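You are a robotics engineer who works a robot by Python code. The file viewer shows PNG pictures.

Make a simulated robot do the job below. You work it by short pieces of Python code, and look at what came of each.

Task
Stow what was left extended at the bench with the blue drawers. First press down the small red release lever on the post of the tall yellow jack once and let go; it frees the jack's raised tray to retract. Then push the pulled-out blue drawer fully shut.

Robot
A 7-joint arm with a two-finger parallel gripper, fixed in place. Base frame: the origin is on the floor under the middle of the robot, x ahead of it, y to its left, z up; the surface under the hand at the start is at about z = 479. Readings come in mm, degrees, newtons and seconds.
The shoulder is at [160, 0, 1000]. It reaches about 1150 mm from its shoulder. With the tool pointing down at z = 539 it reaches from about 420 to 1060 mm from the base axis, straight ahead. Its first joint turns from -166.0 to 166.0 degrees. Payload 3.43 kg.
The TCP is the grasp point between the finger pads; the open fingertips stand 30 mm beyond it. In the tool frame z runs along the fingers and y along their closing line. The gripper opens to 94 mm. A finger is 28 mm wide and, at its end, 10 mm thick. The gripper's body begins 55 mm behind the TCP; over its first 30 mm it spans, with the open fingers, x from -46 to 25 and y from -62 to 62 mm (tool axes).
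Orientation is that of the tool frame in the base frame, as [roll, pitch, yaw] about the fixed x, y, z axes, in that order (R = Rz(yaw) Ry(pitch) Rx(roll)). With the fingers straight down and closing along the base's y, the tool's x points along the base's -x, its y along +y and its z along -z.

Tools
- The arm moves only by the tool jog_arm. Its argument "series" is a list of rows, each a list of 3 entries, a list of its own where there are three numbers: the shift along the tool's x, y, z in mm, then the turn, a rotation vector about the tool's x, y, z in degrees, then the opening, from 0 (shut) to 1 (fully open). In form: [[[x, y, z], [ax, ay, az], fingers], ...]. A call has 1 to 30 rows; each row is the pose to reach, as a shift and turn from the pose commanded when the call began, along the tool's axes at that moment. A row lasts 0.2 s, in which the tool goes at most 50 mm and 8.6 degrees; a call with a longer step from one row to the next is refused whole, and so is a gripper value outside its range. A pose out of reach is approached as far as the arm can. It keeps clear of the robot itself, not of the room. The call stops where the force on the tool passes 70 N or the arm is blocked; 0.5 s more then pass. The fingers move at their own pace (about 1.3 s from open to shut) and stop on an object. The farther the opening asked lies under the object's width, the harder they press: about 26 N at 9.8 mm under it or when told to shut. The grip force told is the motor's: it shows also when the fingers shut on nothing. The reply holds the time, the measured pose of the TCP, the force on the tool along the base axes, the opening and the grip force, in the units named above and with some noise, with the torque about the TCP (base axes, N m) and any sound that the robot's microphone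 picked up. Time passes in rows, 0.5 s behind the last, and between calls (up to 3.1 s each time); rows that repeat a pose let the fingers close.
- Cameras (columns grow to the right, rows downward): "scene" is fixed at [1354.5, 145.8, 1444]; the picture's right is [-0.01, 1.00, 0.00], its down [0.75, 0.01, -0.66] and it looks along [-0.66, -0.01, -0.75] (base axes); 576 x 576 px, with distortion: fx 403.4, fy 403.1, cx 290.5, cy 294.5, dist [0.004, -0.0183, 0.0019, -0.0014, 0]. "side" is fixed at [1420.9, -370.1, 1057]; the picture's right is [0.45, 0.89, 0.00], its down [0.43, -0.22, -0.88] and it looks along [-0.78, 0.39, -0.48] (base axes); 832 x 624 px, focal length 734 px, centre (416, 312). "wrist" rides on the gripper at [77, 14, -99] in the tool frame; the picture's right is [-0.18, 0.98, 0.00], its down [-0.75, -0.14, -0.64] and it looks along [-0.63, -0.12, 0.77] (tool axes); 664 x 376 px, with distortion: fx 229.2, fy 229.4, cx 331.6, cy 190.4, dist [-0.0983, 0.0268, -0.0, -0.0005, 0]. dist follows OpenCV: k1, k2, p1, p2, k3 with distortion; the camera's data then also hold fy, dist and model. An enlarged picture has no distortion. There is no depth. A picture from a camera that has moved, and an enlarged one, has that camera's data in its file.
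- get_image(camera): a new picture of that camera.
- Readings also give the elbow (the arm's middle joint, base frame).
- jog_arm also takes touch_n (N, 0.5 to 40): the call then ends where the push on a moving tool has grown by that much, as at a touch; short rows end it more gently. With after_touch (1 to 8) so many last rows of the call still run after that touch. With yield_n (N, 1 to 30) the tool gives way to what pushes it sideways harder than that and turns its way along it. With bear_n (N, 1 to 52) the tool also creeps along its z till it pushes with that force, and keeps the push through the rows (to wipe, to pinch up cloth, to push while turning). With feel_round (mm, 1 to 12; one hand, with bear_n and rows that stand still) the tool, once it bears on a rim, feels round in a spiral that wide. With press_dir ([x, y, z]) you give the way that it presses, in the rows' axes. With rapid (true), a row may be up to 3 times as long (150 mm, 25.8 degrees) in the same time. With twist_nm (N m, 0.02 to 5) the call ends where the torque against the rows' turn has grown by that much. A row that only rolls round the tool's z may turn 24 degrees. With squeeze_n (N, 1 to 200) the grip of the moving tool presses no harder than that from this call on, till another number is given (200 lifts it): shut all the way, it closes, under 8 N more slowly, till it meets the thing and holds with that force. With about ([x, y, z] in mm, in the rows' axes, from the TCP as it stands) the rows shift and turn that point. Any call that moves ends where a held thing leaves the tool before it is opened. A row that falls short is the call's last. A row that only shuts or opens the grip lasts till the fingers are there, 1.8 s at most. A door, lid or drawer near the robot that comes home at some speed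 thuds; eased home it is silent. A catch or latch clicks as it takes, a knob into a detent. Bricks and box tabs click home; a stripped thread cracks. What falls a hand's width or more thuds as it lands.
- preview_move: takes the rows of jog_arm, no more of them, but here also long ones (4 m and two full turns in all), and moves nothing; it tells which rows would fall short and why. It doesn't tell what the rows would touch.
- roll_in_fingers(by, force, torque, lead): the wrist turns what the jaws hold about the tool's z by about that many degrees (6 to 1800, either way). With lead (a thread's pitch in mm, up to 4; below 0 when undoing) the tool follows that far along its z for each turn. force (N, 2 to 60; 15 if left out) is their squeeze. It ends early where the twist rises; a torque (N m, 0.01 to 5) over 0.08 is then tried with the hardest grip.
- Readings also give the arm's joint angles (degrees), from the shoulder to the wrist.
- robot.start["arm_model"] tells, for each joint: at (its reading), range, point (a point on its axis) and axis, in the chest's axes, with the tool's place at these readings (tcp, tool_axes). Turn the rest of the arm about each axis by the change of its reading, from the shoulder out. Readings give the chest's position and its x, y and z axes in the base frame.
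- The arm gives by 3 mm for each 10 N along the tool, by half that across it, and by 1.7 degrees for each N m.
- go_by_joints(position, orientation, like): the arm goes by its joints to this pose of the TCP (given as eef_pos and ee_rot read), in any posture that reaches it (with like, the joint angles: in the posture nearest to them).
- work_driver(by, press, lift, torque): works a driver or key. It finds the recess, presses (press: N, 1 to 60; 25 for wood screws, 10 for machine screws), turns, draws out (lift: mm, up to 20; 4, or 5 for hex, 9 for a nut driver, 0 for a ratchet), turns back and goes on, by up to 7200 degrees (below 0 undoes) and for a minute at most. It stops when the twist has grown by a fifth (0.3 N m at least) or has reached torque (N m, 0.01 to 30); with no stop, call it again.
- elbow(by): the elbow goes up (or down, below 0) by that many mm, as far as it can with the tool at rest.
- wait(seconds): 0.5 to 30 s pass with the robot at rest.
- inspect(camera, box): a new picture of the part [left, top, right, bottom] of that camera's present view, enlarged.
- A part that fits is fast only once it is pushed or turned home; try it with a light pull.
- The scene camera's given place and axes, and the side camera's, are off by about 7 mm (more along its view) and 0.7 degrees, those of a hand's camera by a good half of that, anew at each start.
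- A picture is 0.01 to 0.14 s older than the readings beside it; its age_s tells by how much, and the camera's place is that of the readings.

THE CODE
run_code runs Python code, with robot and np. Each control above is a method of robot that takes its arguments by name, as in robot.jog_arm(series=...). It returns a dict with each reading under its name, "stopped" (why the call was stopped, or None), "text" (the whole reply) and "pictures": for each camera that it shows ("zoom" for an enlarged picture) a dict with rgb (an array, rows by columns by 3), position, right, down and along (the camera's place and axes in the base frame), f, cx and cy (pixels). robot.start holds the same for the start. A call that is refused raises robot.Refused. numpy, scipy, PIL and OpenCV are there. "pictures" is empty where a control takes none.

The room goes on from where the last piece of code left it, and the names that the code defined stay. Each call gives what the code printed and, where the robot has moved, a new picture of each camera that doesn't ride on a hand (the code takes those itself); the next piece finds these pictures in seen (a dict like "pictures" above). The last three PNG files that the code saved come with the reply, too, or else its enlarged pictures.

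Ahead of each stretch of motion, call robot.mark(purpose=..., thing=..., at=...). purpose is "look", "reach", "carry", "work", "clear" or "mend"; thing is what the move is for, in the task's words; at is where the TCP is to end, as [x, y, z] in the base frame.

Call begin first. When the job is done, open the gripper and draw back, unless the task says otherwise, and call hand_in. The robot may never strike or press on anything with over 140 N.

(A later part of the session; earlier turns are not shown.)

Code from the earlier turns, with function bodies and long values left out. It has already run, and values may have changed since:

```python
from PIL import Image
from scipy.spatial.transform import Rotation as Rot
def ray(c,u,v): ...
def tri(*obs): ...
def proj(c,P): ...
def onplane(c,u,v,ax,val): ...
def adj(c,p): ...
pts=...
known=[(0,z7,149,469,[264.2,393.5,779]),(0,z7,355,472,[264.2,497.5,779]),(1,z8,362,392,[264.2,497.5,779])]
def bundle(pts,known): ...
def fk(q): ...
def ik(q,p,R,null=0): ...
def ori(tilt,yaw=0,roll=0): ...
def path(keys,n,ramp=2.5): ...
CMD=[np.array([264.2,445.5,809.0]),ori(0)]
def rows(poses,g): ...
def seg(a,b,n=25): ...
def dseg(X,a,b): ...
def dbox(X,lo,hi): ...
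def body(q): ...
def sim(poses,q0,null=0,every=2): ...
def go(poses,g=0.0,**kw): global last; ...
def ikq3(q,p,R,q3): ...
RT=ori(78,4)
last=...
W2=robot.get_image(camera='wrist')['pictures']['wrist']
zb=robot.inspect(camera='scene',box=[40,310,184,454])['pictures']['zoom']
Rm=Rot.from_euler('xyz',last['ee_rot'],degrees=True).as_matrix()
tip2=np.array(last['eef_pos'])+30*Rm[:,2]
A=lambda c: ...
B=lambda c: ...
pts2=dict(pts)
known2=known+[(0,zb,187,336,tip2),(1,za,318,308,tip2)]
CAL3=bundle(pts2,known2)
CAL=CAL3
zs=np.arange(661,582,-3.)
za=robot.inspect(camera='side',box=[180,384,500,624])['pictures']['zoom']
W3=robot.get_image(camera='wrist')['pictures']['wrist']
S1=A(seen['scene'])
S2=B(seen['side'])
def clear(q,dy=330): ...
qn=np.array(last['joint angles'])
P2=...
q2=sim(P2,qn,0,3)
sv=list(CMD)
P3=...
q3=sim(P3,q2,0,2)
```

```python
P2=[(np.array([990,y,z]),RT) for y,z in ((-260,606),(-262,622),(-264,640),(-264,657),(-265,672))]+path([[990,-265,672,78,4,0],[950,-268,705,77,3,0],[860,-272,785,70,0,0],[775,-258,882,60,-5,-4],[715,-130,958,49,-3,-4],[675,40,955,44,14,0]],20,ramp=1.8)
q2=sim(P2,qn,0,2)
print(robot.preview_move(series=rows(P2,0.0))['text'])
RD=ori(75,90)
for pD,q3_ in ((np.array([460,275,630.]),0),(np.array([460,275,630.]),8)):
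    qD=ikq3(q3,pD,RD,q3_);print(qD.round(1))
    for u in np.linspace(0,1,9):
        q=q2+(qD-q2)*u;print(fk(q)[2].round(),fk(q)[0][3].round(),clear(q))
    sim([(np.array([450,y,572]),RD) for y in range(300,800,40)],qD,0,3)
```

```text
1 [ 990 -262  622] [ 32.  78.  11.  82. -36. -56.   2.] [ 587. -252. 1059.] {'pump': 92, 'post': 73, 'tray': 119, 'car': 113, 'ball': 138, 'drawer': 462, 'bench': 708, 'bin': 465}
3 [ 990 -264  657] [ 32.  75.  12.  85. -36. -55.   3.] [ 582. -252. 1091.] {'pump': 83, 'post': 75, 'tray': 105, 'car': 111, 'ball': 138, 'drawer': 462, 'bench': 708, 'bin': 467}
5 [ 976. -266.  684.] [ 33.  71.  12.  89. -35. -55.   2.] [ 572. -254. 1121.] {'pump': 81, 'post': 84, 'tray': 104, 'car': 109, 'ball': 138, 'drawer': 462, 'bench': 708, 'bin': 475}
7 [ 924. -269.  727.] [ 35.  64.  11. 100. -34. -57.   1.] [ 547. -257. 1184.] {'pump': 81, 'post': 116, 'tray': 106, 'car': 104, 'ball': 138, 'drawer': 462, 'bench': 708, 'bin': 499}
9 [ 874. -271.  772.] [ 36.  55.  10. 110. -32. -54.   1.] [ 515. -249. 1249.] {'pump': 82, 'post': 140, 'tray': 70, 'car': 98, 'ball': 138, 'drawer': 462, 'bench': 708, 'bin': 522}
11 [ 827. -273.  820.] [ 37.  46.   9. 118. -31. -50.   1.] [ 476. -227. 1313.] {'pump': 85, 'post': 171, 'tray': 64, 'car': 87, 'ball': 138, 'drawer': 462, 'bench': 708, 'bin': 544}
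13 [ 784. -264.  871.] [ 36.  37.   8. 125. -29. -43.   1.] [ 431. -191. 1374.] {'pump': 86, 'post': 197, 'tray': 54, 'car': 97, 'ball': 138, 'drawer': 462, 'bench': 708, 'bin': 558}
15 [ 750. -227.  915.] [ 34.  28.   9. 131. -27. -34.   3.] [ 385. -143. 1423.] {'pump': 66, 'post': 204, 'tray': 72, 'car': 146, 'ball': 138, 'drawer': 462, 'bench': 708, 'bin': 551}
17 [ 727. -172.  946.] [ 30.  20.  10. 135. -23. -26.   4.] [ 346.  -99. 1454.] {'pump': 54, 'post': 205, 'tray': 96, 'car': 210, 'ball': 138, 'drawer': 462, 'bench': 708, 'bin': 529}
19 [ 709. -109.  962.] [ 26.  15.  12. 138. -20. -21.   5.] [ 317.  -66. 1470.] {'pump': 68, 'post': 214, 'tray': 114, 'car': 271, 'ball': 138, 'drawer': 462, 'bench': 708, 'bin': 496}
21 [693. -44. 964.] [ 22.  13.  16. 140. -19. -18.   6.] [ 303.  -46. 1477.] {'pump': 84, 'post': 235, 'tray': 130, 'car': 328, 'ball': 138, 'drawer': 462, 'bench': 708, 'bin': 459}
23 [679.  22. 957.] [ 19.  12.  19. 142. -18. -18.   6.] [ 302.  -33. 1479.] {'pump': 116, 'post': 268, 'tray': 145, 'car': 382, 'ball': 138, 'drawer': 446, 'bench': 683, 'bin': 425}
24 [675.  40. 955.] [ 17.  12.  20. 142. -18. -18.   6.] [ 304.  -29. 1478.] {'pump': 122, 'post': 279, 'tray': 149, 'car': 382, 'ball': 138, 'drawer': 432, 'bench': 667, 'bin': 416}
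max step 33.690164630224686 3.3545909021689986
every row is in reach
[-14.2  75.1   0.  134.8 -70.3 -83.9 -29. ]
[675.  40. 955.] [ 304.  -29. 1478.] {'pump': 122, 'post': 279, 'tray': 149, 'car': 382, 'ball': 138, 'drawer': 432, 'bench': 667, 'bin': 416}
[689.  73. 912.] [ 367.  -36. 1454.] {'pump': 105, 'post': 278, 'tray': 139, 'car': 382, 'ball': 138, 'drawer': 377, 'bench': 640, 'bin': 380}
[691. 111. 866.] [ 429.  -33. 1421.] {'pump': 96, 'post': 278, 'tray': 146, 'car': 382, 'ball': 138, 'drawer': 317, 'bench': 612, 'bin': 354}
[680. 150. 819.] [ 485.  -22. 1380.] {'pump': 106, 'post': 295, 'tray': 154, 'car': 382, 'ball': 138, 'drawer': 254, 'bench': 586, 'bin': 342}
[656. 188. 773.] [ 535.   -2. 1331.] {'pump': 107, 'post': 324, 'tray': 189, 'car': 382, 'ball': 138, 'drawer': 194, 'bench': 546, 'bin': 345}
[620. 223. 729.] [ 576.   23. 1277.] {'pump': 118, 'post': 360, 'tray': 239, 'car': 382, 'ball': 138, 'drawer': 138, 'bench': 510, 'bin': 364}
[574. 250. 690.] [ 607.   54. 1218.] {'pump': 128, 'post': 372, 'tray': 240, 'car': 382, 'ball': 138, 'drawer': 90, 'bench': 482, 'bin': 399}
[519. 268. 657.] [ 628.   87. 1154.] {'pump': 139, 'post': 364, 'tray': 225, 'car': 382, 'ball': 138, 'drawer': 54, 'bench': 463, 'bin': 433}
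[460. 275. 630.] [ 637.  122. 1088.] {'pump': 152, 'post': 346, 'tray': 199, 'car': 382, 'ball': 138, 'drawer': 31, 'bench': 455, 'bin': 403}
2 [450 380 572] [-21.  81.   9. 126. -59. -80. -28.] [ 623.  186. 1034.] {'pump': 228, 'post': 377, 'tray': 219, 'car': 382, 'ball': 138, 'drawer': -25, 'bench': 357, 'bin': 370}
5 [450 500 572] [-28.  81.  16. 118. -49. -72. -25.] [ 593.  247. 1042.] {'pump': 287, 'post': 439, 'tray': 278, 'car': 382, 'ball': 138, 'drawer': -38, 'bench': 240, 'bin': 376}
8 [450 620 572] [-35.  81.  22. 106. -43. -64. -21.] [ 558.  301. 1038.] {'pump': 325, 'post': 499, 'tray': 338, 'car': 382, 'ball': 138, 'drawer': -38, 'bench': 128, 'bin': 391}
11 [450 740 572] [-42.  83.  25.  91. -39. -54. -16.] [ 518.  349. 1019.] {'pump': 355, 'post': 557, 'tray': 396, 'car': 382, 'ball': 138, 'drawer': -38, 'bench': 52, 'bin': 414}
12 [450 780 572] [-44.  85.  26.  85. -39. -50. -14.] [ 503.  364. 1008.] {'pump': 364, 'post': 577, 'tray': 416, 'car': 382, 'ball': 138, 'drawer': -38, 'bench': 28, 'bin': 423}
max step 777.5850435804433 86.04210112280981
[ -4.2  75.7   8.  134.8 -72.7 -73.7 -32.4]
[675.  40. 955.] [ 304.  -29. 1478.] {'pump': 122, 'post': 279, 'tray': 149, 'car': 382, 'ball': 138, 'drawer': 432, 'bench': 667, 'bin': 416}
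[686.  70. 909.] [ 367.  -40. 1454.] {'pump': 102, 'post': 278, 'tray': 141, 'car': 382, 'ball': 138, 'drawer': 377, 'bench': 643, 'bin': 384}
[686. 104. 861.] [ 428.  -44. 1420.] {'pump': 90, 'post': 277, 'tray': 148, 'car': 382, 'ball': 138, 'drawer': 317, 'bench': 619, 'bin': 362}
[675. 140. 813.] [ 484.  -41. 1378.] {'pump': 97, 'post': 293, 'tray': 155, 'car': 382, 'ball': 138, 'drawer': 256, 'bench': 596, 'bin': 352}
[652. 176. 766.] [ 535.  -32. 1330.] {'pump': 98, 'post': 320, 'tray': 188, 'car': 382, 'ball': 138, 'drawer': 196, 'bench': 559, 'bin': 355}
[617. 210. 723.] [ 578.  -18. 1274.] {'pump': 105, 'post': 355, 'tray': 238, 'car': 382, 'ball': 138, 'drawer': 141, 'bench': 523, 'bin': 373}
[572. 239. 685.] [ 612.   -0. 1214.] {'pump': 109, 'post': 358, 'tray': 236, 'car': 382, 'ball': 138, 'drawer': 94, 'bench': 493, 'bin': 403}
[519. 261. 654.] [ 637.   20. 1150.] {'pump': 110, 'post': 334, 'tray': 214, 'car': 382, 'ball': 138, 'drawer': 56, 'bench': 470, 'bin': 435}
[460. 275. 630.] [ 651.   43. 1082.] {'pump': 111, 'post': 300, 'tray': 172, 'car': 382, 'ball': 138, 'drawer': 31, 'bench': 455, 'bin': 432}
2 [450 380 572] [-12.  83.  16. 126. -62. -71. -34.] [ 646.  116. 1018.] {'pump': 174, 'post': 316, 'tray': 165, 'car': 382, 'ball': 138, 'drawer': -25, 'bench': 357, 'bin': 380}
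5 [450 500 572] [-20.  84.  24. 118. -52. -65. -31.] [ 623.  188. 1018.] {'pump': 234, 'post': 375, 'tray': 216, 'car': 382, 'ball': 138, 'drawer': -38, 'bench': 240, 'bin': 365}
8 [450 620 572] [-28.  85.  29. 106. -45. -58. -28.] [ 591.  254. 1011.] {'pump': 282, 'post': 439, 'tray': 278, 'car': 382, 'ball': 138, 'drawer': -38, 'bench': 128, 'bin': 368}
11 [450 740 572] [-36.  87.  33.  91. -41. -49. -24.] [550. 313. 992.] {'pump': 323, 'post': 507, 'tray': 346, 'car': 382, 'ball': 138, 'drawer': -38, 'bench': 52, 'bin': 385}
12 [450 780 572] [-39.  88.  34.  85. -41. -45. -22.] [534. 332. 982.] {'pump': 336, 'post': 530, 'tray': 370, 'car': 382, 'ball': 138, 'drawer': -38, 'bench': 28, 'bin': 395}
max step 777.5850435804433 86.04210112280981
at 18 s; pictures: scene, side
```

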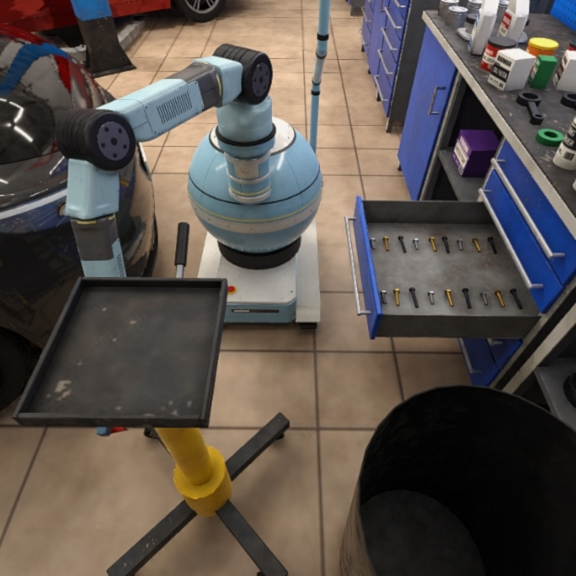

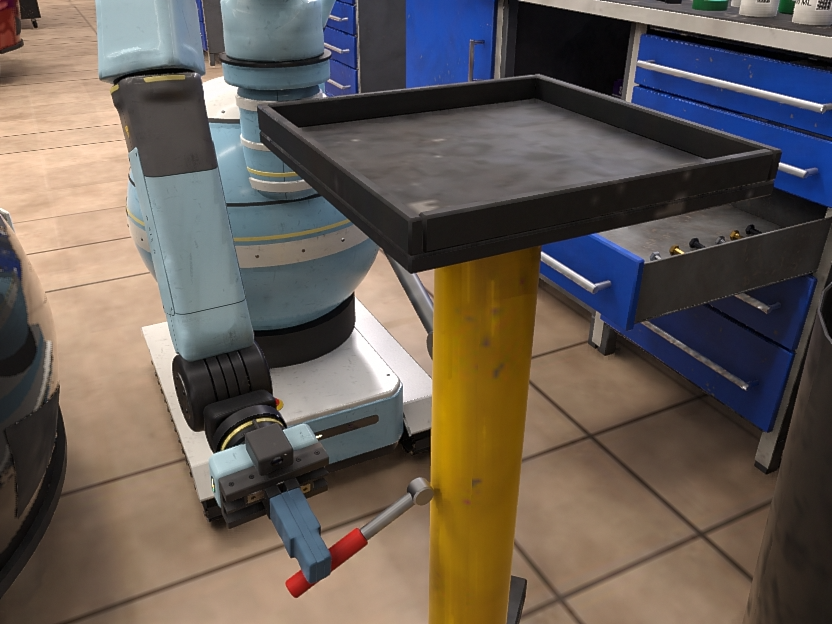

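```python
S1=A(seen['scene']);S2=B(seen['side']);TRAY1=seen
for a,b in [((79,278),(258,105)),((227,279),(538,74)),((15,417),(416,218)),((208,420),(781,150))]: print(tri((S1,*a),(S2,*b)))
def clear(q,dy=330):
    X,r=body(q)
    return {k:int((v-r).min()) for k,v in dict(pump=dseg(X,[641,-98,865],[950,-98,705])-16,post=dseg(X,[999,-98,0],[999,-98,900])-45,
      tray=dbox(X,[865,-235,857],[1140,40,930]),car=dbox(X,[-900,-2000,0],[700,-430,900]),ball=np.linalg.norm(X-[0,0,560],axis=1)-270,
      drawer=dbox(X,[150,dy,470],[682,810,595]),bench=dbox(X,[-900,765,640],[1500,1400,920])).items()}
P2=[(np.array([990,y,z]),RT) for y,z in ((-260,606),(-262,622),(-264,640),(-264,657),(-265,670))]+path([[990,-265,670,78,4,0],[945,-268,698,77,3,0],[850,-272,770,70,0,0],[765,-258,882,59,-5,-4],[712,-130,960,48,-3,-4],[675,40,955,44,14,0]],18,ramp=1.8)
q2=sim(P2,qn,0,2)
robot.mark(purpose='clear',thing='small red release lever',at=P2[-1][0].tolist())
go(P2)
W4=robot.get_image(camera='wrist')['pictures']['wrist'];Image.fromarray(W4['rgb']).resize((1328,752),Image.LANCZOS).save('w.png')
```

```text
(array([ 873.5, -227.8,  926. ]), [0.1, 0.1])
(array([869.3,  30.8, 924.5]), [1.5, 1.5])
(array([1129.1, -224.2,  924.2]), [0.2, 0.2])
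(array([1126.6,   34.5,  921.4]), [2.3, 2.3])
1 [ 990 -262  622] [ 32.  78.  11.  82. -36. -56.   2.] [ 587. -252. 1059.] {'pump': 92, 'post': 73, 'tray': 108, 'car': 113, 'ball': 138, 'drawer': 462, 'bench': 708}
3 [ 990 -264  657] [ 32.  75.  12.  85. -36. -55.   3.] [ 582. -252. 1091.] {'pump': 83, 'post': 75, 'tray': 95, 'car': 111, 'ball': 138, 'drawer': 462, 'bench': 708}
5 [ 972. -266.  681.] [ 33.  71.  12.  90. -35. -56.   2.] [ 572. -255. 1120.] {'pump': 82, 'post': 86, 'tray': 98, 'car': 108, 'ball': 138, 'drawer': 462, 'bench': 708}
7 [ 908. -270.  723.] [ 35.  63.  11. 103. -34. -58.   0.] [ 543. -260. 1187.] {'pump': 81, 'post': 122, 'tray': 67, 'car': 103, 'ball': 138, 'drawer': 462, 'bench': 708}
9 [ 849. -272.  771.] [ 37.  54.  10. 114. -32. -55.  -0.] [ 507. -249. 1259.] {'pump': 81, 'post': 155, 'tray': 58, 'car': 89, 'ball': 138, 'drawer': 462, 'bench': 708}
11 [ 800. -273.  830.] [ 37.  44.   8. 122. -30. -48.   1.] [ 461. -220. 1333.] {'pump': 84, 'post': 190, 'tray': 52, 'car': 87, 'ball': 138, 'drawer': 462, 'bench': 708}
13 [ 760. -253.  890.] [ 36.  32.   8. 128. -29. -39.   2.] [ 407. -172. 1399.] {'pump': 84, 'post': 209, 'tray': 74, 'car': 113, 'ball': 138, 'drawer': 462, 'bench': 708}
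15 [ 732. -198.  935.] [ 32.  23.  10. 133. -26. -28.   4.] [ 357. -117. 1445.] {'pump': 60, 'post': 211, 'tray': 101, 'car': 181, 'ball': 138, 'drawer': 462, 'bench': 708}
17 [ 712. -129.  960.] [ 28.  16.  12. 137. -22. -21.   5.] [ 320.  -74. 1468.] {'pump': 67, 'post': 217, 'tray': 123, 'car': 254, 'ball': 138, 'drawer': 462, 'bench': 708}
19 [695. -55. 966.] [ 23.  13.  15. 139. -20. -17.   6.] [ 301.  -48. 1478.] {'pump': 81, 'post': 236, 'tray': 141, 'car': 319, 'ball': 138, 'drawer': 462, 'bench': 708}
21 [679.  19. 958.] [ 19.  12.  19. 142. -19. -17.   6.] [ 301.  -33. 1479.] {'pump': 115, 'post': 270, 'tray': 156, 'car': 381, 'ball': 138, 'drawer': 448, 'bench': 686}
22 [675.  40. 955.] [ 17.  12.  19. 142. -18. -18.   6.] [ 304.  -29. 1479.] {'pump': 122, 'post': 281, 'tray': 160, 'car': 382, 'ball': 138, 'drawer': 432, 'bench': 667}
max step 38.22179607529308 3.750367181650792
time_s: 23.1
eef_pos: [675.2, 41.1, 953.7]
ee_rot: [-179.8, 44.0, -166.1]
wrist_force: [0.3, -0.9, -0.3]
moment: [0.02, 0.02, 0.01]
gripper_width: 0.0
grip_force: 19.6
joint angles: [15.6, 11.9, 18.2, 142.2, -17.4, -17.6, 5.7]
elbow: [302.5, -27.7, 1477.1]
joints allow a turn about the tool's z of: [300.0, -270.0]
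chest position: [160.0, 0.8, 998.9]
chest axes: [[1.0, 0.0, -0.0005], [0.0, 1.0, 0.0001], [0.0005, -0.0001, 1.0]]
at 23 s; pictures: scene, side, w.png
```

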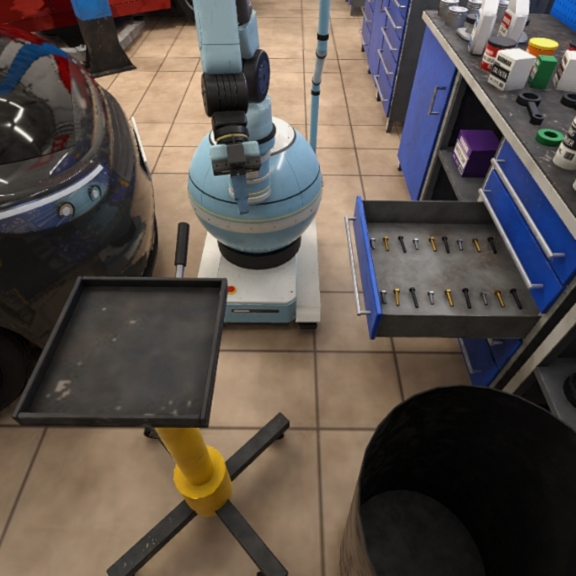

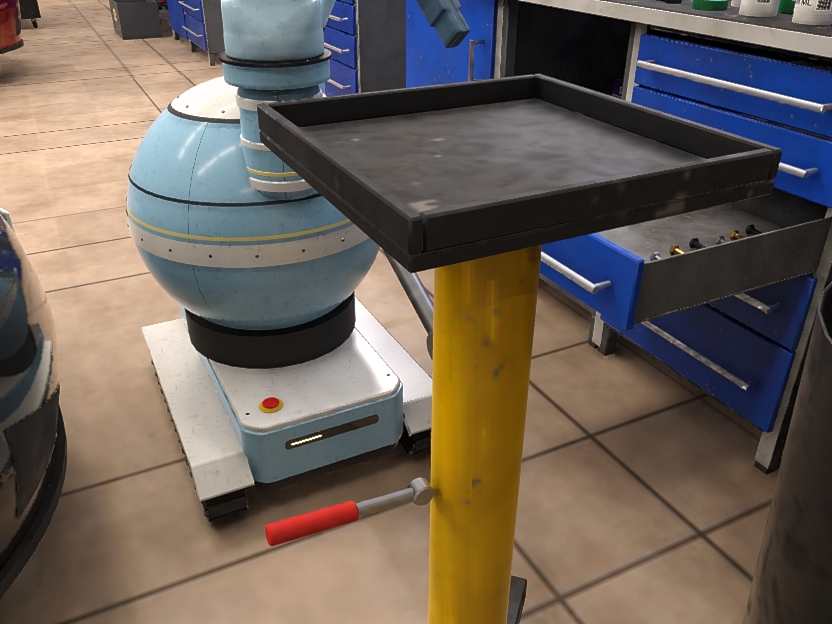

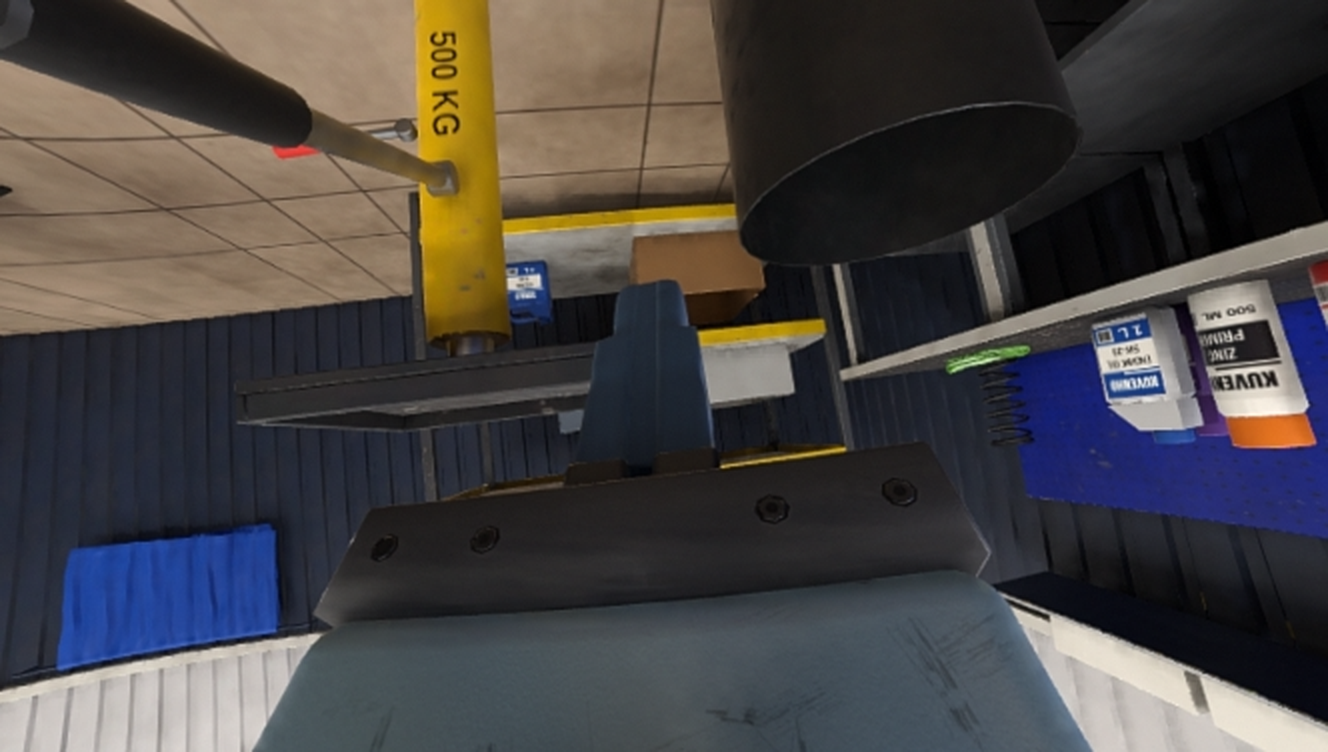

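```python
pD=np.array([455,275,605.]);qD=ikq3(q3,pD,RD,0);print(qD.round(1))
qn=np.array(last['joint angles'])
print([min(clear(qn+(qD-qn)*u).values()) for u in np.linspace(0,1,9)])
robot.mark(purpose='reach',thing='pulled-out blue drawer',at=pD.tolist())
last=robot.go_by_joints(position=pD.tolist(),orientation=Rot.from_matrix(RD).as_euler('xyz',degrees=True).tolist(),like=qD.tolist())
print(last['text']);CMD[:]=[pD,RD]
W5=robot.get_image(camera='wrist')['pictures']['wrist'];Image.fromarray(W5['rgb']).resize((1328,752),Image.LANCZOS).save('w.png')
zb=robot.inspect(camera='scene',box=[260,190,420,350])['pictures']['zoom'];Image.fromarray(zb['rgb']).save('z1.png')
Rm=Rot.from_euler('xyz',last['ee_rot'],degrees=True).as_matrix();tip3=np.array(last['eef_pos'])+30*Rm[:,2]
print(tip3,proj(A(zb),tip3))
print(2*proj(W5,np.array([[x,y,z] for y,z in((339,533),(373,590)) for x in (300,400,520,620)],float)))
```

```text
[-14.4  78.4   0.  132.7 -70.  -84.4 -30.2]
[125, 107, 97, 108, 107, 117, 75, 37, 20]
time_s: 27.9
eef_pos: [455.7, 274.7, 605.9]
ee_rot: [179.5, 74.9, -90.5]
wrist_force: [0.8, -1.0, -0.9]
moment: [-0.02, -0.02, 0.03]
gripper_width: 0.0
grip_force: 19.6
joint angles: [-12.2, 78.1, 1.9, 133.1, -70.5, -82.0, -31.0]
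elbow: [646.3, 108.6, 1060.0]
chest position: [160.2, 0.9, 998.9]
chest axes: [[1.0, 0.0, -0.0007], [0.0, 1.0, 0.0], [0.0007, 0.0, 1.0]]
[455.69096121 303.66425781 598.08516232] [[302.08559502 231.69079154]]
[[1098.7489426    17.95448495]
 [ 792.66921022   74.21508304]
 [ 462.87944888  146.18482657]
 [ 244.79576261  205.31023999]
 [1010.93278133  196.26463888]
 [ 787.78173     230.63650076]
 [ 533.52508728  276.02783142]
 [ 355.3537267   312.23985299]]
at 28 s; pictures: scene, side, w.png, z1.png
```

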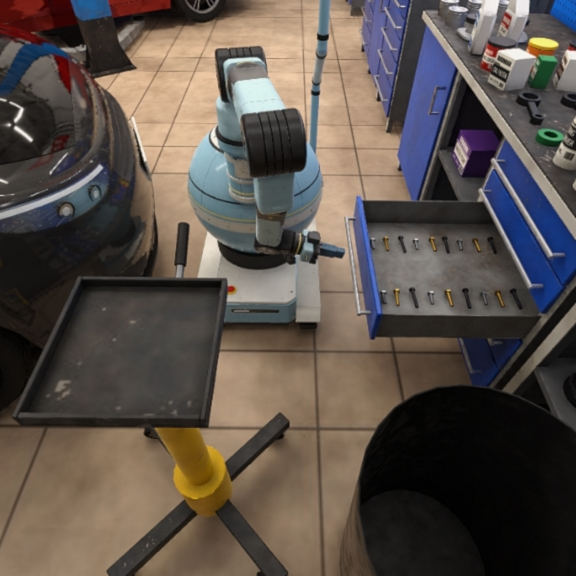

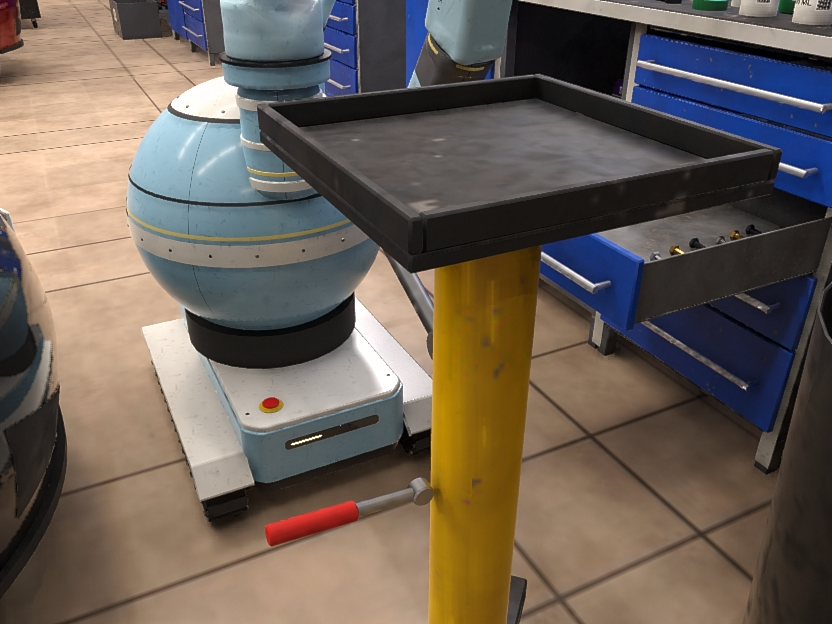

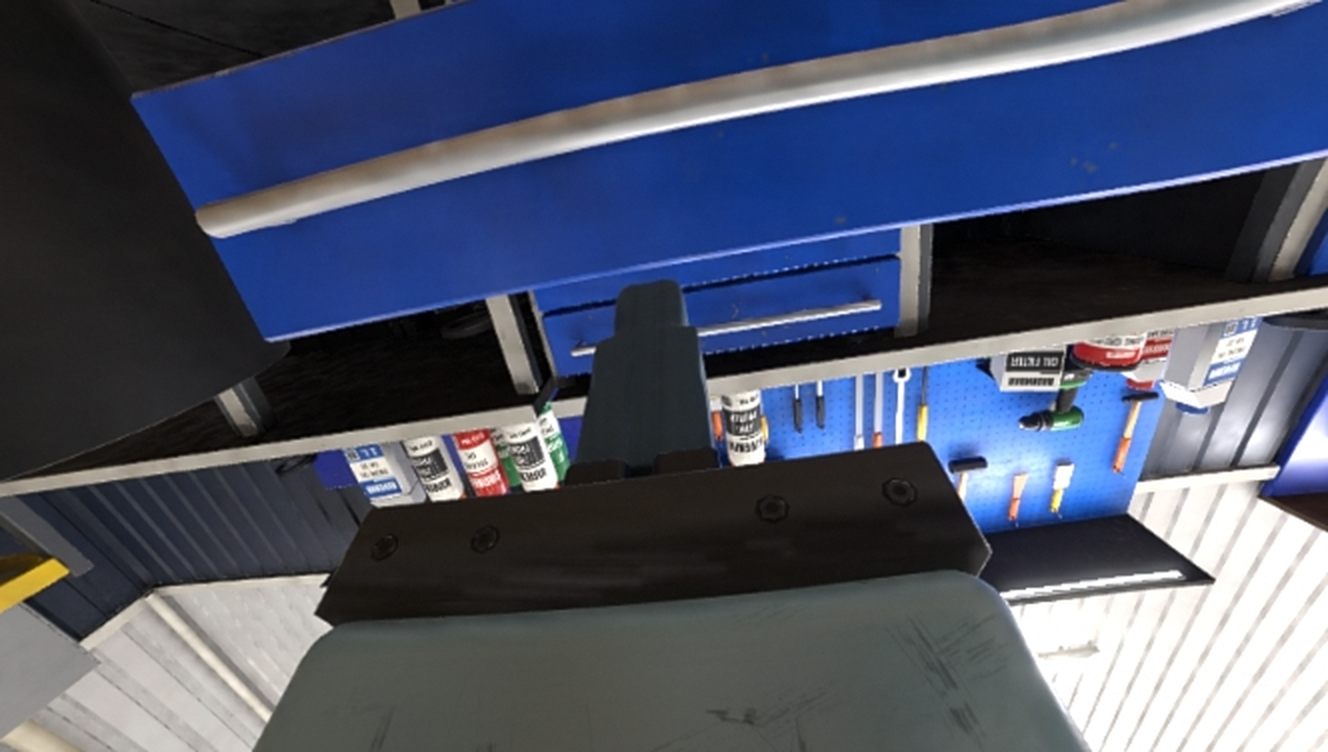

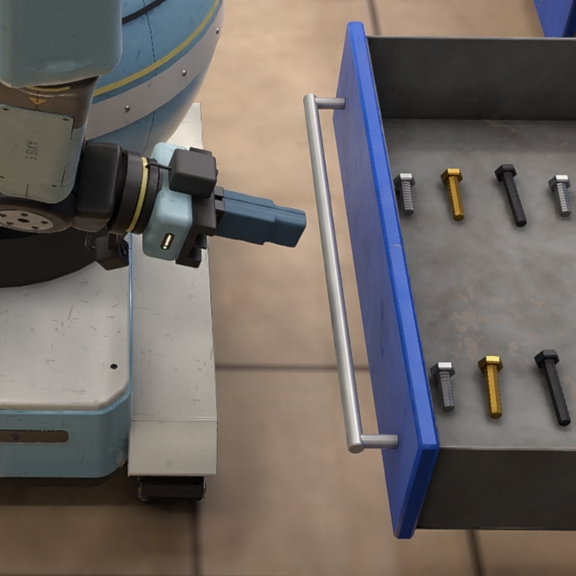

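```python
robot.mark(purpose='reach',thing='pulled-out blue drawer',at=[448,330,575])
go(path([[455,275,605,75,90],[450,300,582,75,90],[448,330,575,75,90]],4))
ys=330+np.cumsum([4,4,4,5,8,12,15]+[18]*19+[14,10,6,3])
print(len(ys),ys[-1])
robot.mark(purpose='work',thing='pulled-out blue drawer',at=[448,780,575])
go([(np.array([448,y,575.]),RD) for y in ys])
W6=robot.get_image(camera='wrist')['pictures']['wrist'];Image.fromarray(W6['rgb']).save('w.png')
zb=robot.inspect(camera='scene',box=[406,180,576,350])['pictures']['zoom'];Image.fromarray(zb['rgb']).save('z1.png')
```

```text
time_s: 29.4
eef_pos: [448.4, 329.1, 576.9]
ee_rot: [179.4, 74.9, -90.6]
wrist_force: [0.3, -0.3, 0.9]
moment: [-0.02, 0.01, 0.01]
gripper_width: 0.0
grip_force: 20.3
joint angles: [-16.1, 81.5, 6.5, 128.8, -64.3, -80.2, -31.0]
elbow: [639.6, 141.9, 1028.7]
joints allow a turn about the tool's z of: [300.0, -160.0]
chest position: [160.2, 0.9, 998.9]
chest axes: [[1.0, 0.0, -0.0007], [0.0, 1.0, 0.0], [0.0007, 0.0, 1.0]]
30 757
time_s: 35.8
eef_pos: [449.0, 755.9, 575.2]
ee_rot: [179.4, 74.8, -90.7]
wrist_force: [-0.1, -3.3, -1.4]
moment: [-0.03, 0.0, 0.02]
gripper_width: 0.0
grip_force: 19.2
joint angles: [-41.8, 83.9, 27.6, 89.5, -38.7, -50.9, -17.3]
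elbow: [518.0, 345.3, 1014.9]
joints allow a turn about the tool's z of: [260.0, -250.0]
chest position: [160.1, 0.9, 998.9]
chest axes: [[1.0, 0.0, -0.0006], [0.0, 1.0, -0.0001], [0.0006, 0.0001, 1.0]]
at 36 s; pictures: scene, side, w.png, z1.png
```

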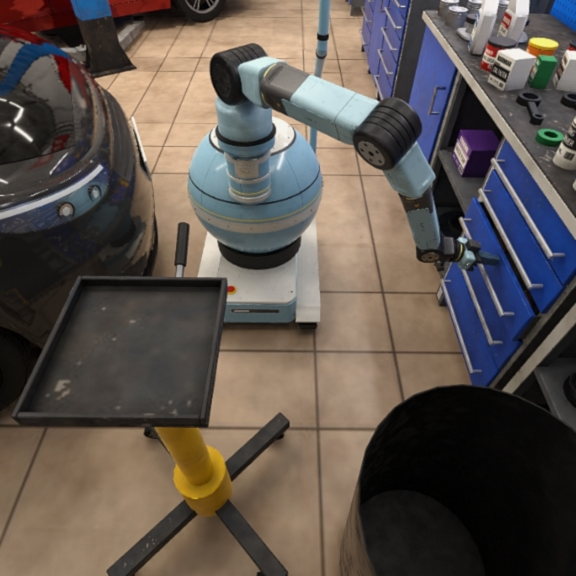

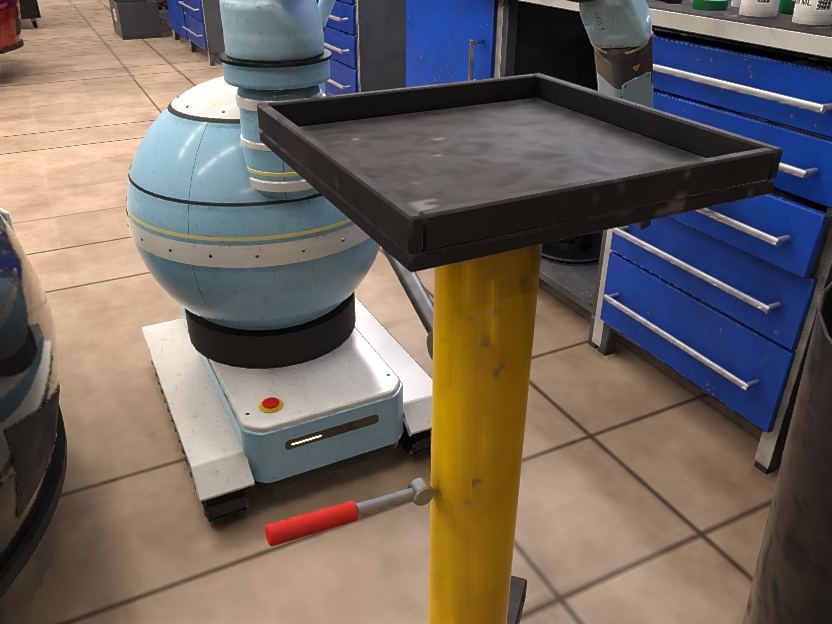

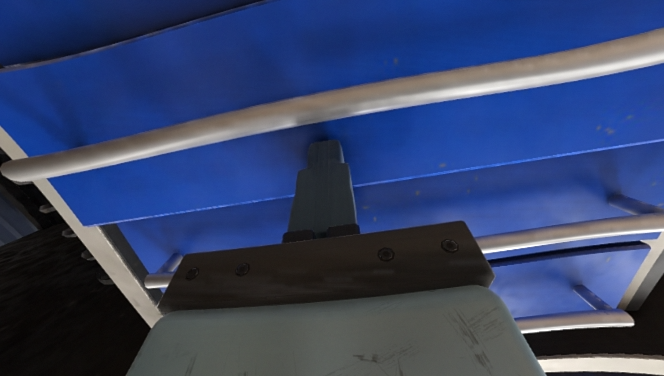

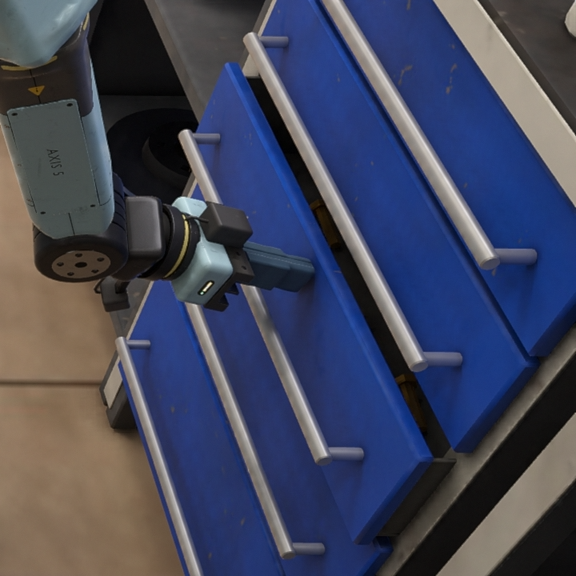

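```python
robot.mark(purpose='work',thing='pulled-out blue drawer',at=[448,782,575])
go([(np.array([448,y,575.]),RD) for y in np.r_[760,763,766,769,np.arange(772,799,2)]],touch_n=15)
zb=robot.inspect(camera='scene',box=[406,180,576,350])['pictures']['zoom'];Image.fromarray(zb['rgb']).save('z1.png')
za=robot.inspect(camera='side',box=[592,150,832,330])['pictures']['zoom'];Image.fromarray(za['rgb']).save('z0.png')
```

```text
time_s: 39.4
eef_pos: [448.5, 783.3, 575.5]
ee_rot: [179.4, 75.0, -90.4]
wrist_force: [-0.2, 0.0, 0.1]
moment: [0.0, 0.01, -0.04]
gripper_width: 0.0
grip_force: 19.9
joint angles: [-43.4, 84.9, 28.3, 85.6, -38.5, -48.7, -16.2]
elbow: [509.5, 358.2, 1008.2]
joints allow a turn about the tool's z of: [260.0, -250.0]
chest position: [160.1, 0.9, 998.9]
chest axes: [[1.0, 0.0, -0.0006], [0.0, 1.0, -0.0001], [0.0006, 0.0001, 1.0]]
heard: click
stopped in row 15: the force on the tool changed by as much as was asked; the commanded pose now lies on the row's line, as far along as the tool got
at 40 s; pictures: scene, side, z1.png, z0.png
```

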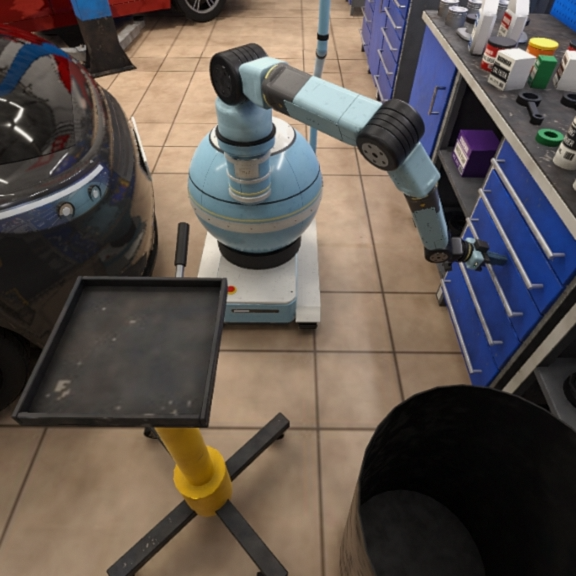

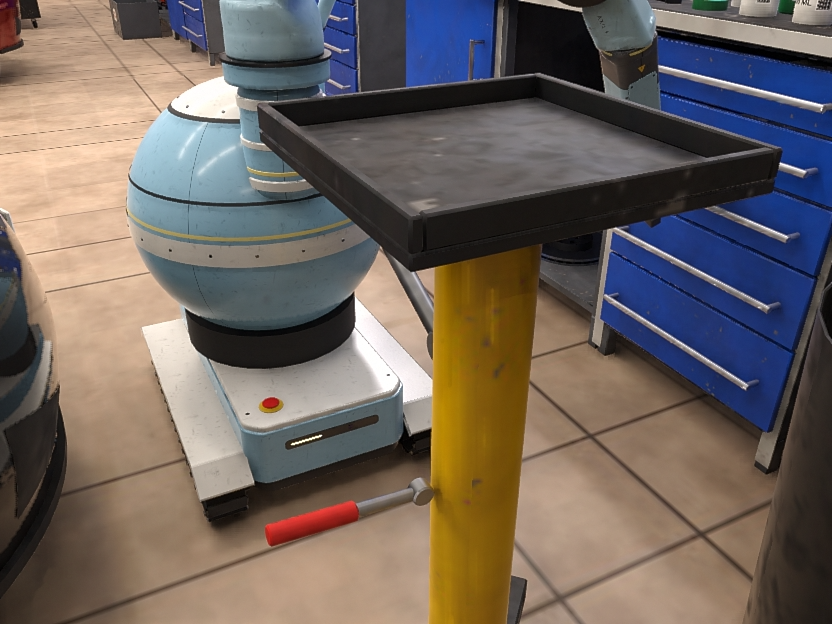

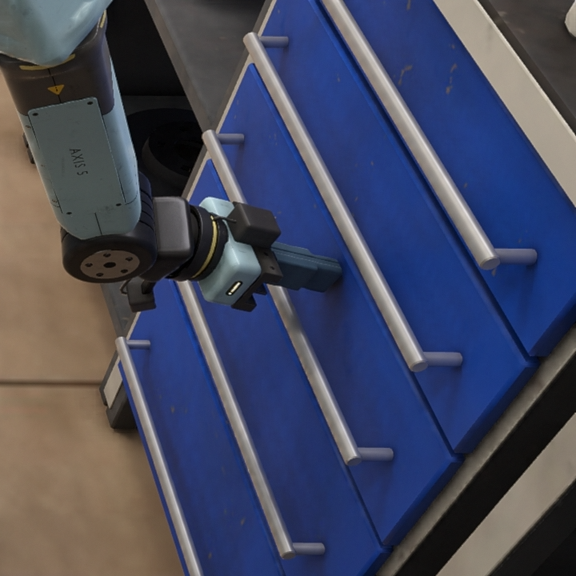

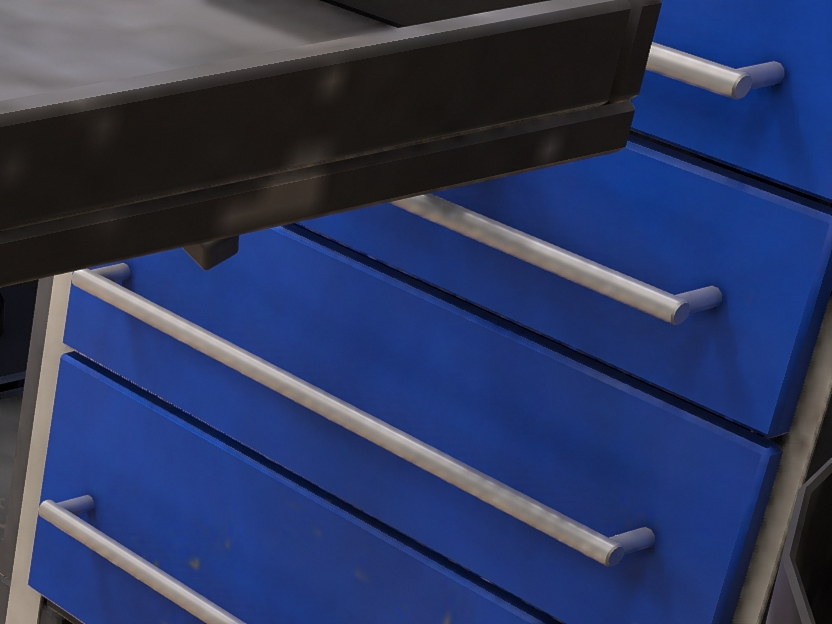

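```python
for a,b in [((419,366),(741,87)),((352,460),(680,313)),((288,555),(615,555))]: print(tri((A(zb),*a),(B(za),*b)))
```

```text
(array([635.5, 779.6, 652.7]), [0.0, 0.0])
(array([635.9, 776.9, 532. ]), [0.6, 0.6])
(array([636.3, 776. , 388.7]), [0.1, 0.1])
at 40 s; pictures: none, as the robot has not moved
```

```python
robot.mark(purpose='clear',thing='blue drawer',at=[448,610,640])
P=path([[448.5,783,575.5,75,90],[448,720,592,75,90],[448,610,640,75,90]],8)
go(P,[0,0,0.15,0.35,0.55,0.75,0.9,1])
zb=robot.inspect(camera='scene',box=[406,180,576,350])['pictures']['zoom'];Image.fromarray(zb['rgb']).save('z1.png')
za=robot.inspect(camera='side',box=[592,150,832,330])['pictures']['zoom'];Image.fromarray(za['rgb']).save('z0.png')
```

```text
time_s: 41.6
eef_pos: [446.4, 608.9, 638.8]
ee_rot: [-179.1, 74.8, -89.5]
wrist_force: [0.5, -0.8, -0.3]
moment: [0.01, 0.01, 0.02]
gripper_width: 94.1
grip_force: 0.2
joint angles: [-32.0, 74.1, 25.2, 114.0, -40.1, -62.1, -23.5]
elbow: [567.0, 275.4, 1096.7]
joints allow a turn about the tool's z of: [280.0, -250.0]
chest position: [160.1, 0.9, 998.9]
chest axes: [[1.0, 0.0, -0.0006], [0.0, 1.0, -0.0001], [0.0006, 0.0001, 1.0]]
at 42 s; pictures: scene, side, z1.png, z0.png
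```

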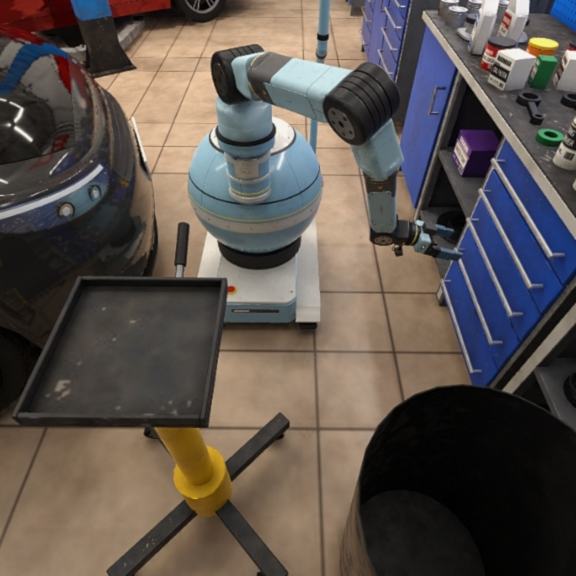

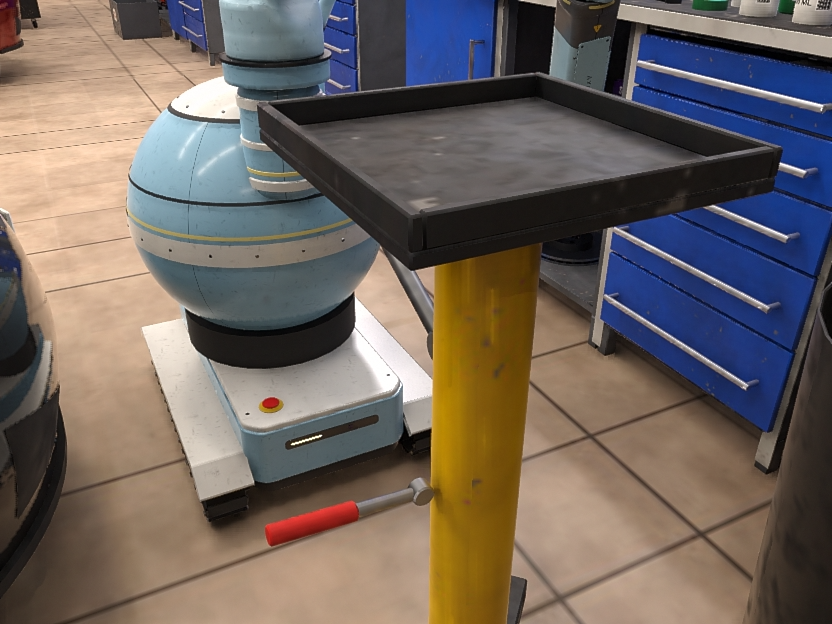

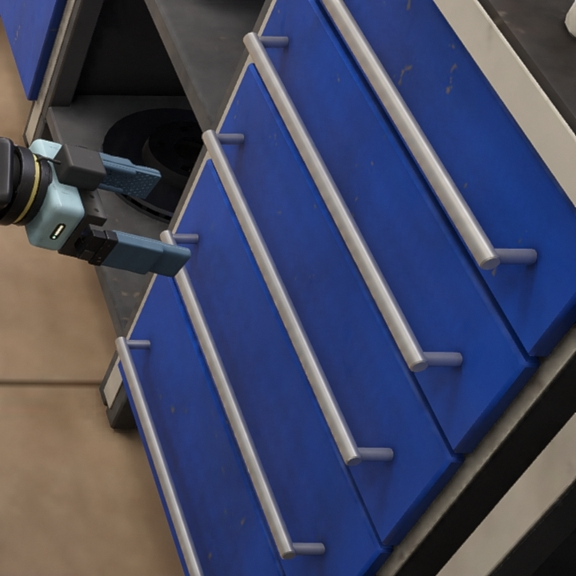

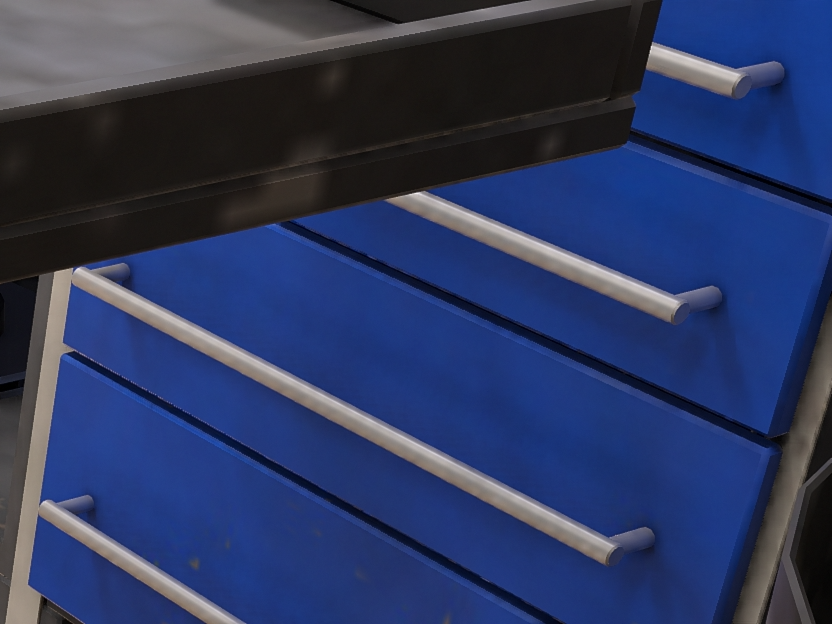

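```python
def edge(c):
    g=c['rgb'].astype(float)[240:300,420:432].mean(axis=(1,2));lo,hi=g[5:15].mean(),g[40:46].mean()
    g2=c['rgb'].astype(float)[230:290,470:500,0].mean(axis=1);d=np.abs(np.diff(g2));i=d.argmax();k=np.arange(i-6,i+7)
    return round(230+float((d[k]*k).sum()/d[k].sum()),2)
print('after sinking',edge(TRAY1['side']),'now',edge(seen['side']))
r=robot.wait(seconds=3);print(r['text'])
print(edge(robot.get_image(camera='side')['pictures']['side']))
za=robot.inspect(camera='side',box=[592,150,832,330])['pictures']['zoom'];Image.fromarray(za['rgb']).save('z0.png')
```

```text
after sinking 257.11 now 254.31
time_s: 46.7
eef_pos: [446.4, 609.2, 638.7]
ee_rot: [-179.1, 74.8, -89.4]
wrist_force: [0.1, 0.0, -0.5]
mean force: [0.08, -0.04, 0.04]
moment: [-0.02, 0.02, -0.02]
gripper_width: 94.1
grip_force: 0.1
joint angles: [-32.0, 74.2, 25.2, 113.9, -40.2, -62.1, -23.4]
elbow: [567.5, 274.1, 1099.1]
chest position: [160.1, 0.9, 998.9]
chest axes: [[1.0, 0.0, -0.0006], [0.0, 1.0, -0.0001], [0.0006, 0.0001, 1.0]]
255.11
at 47 s; pictures: scene, side, z0.png
```

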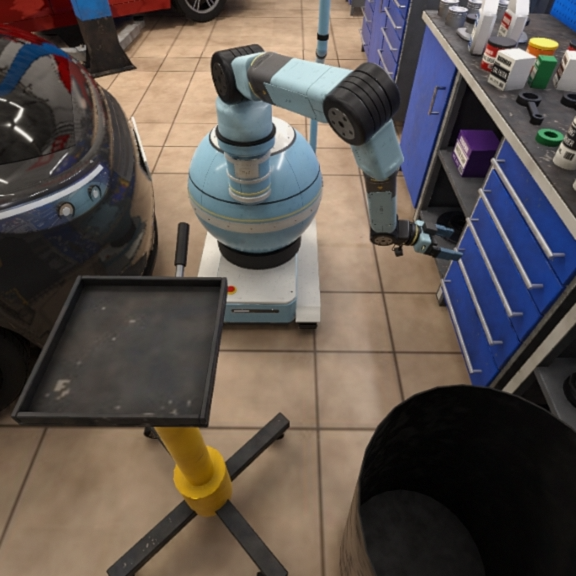

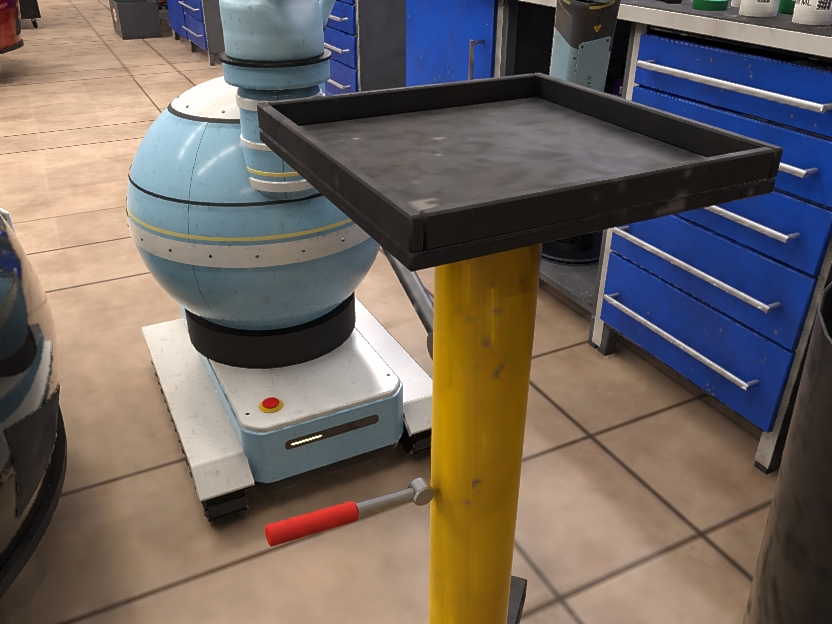

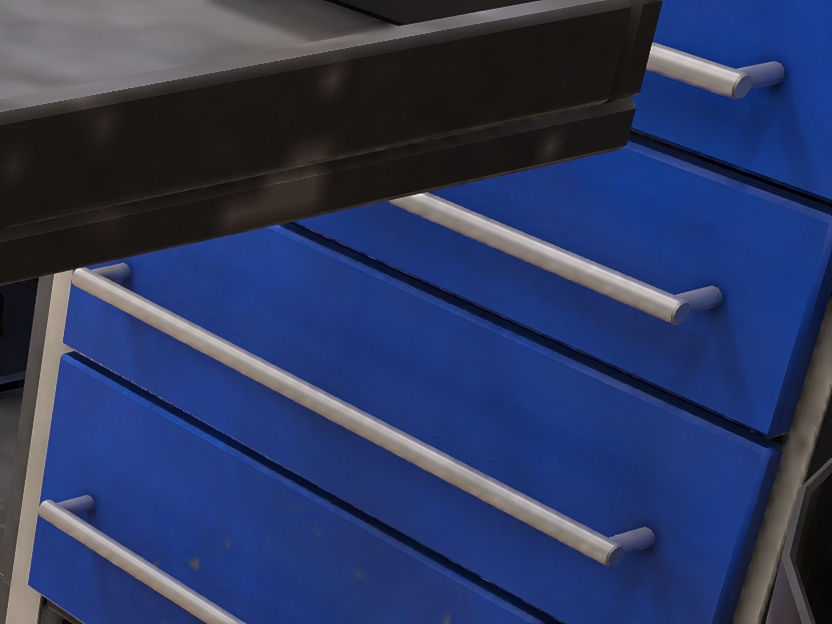

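Request:
hand_in()

```text
Handed in.
```

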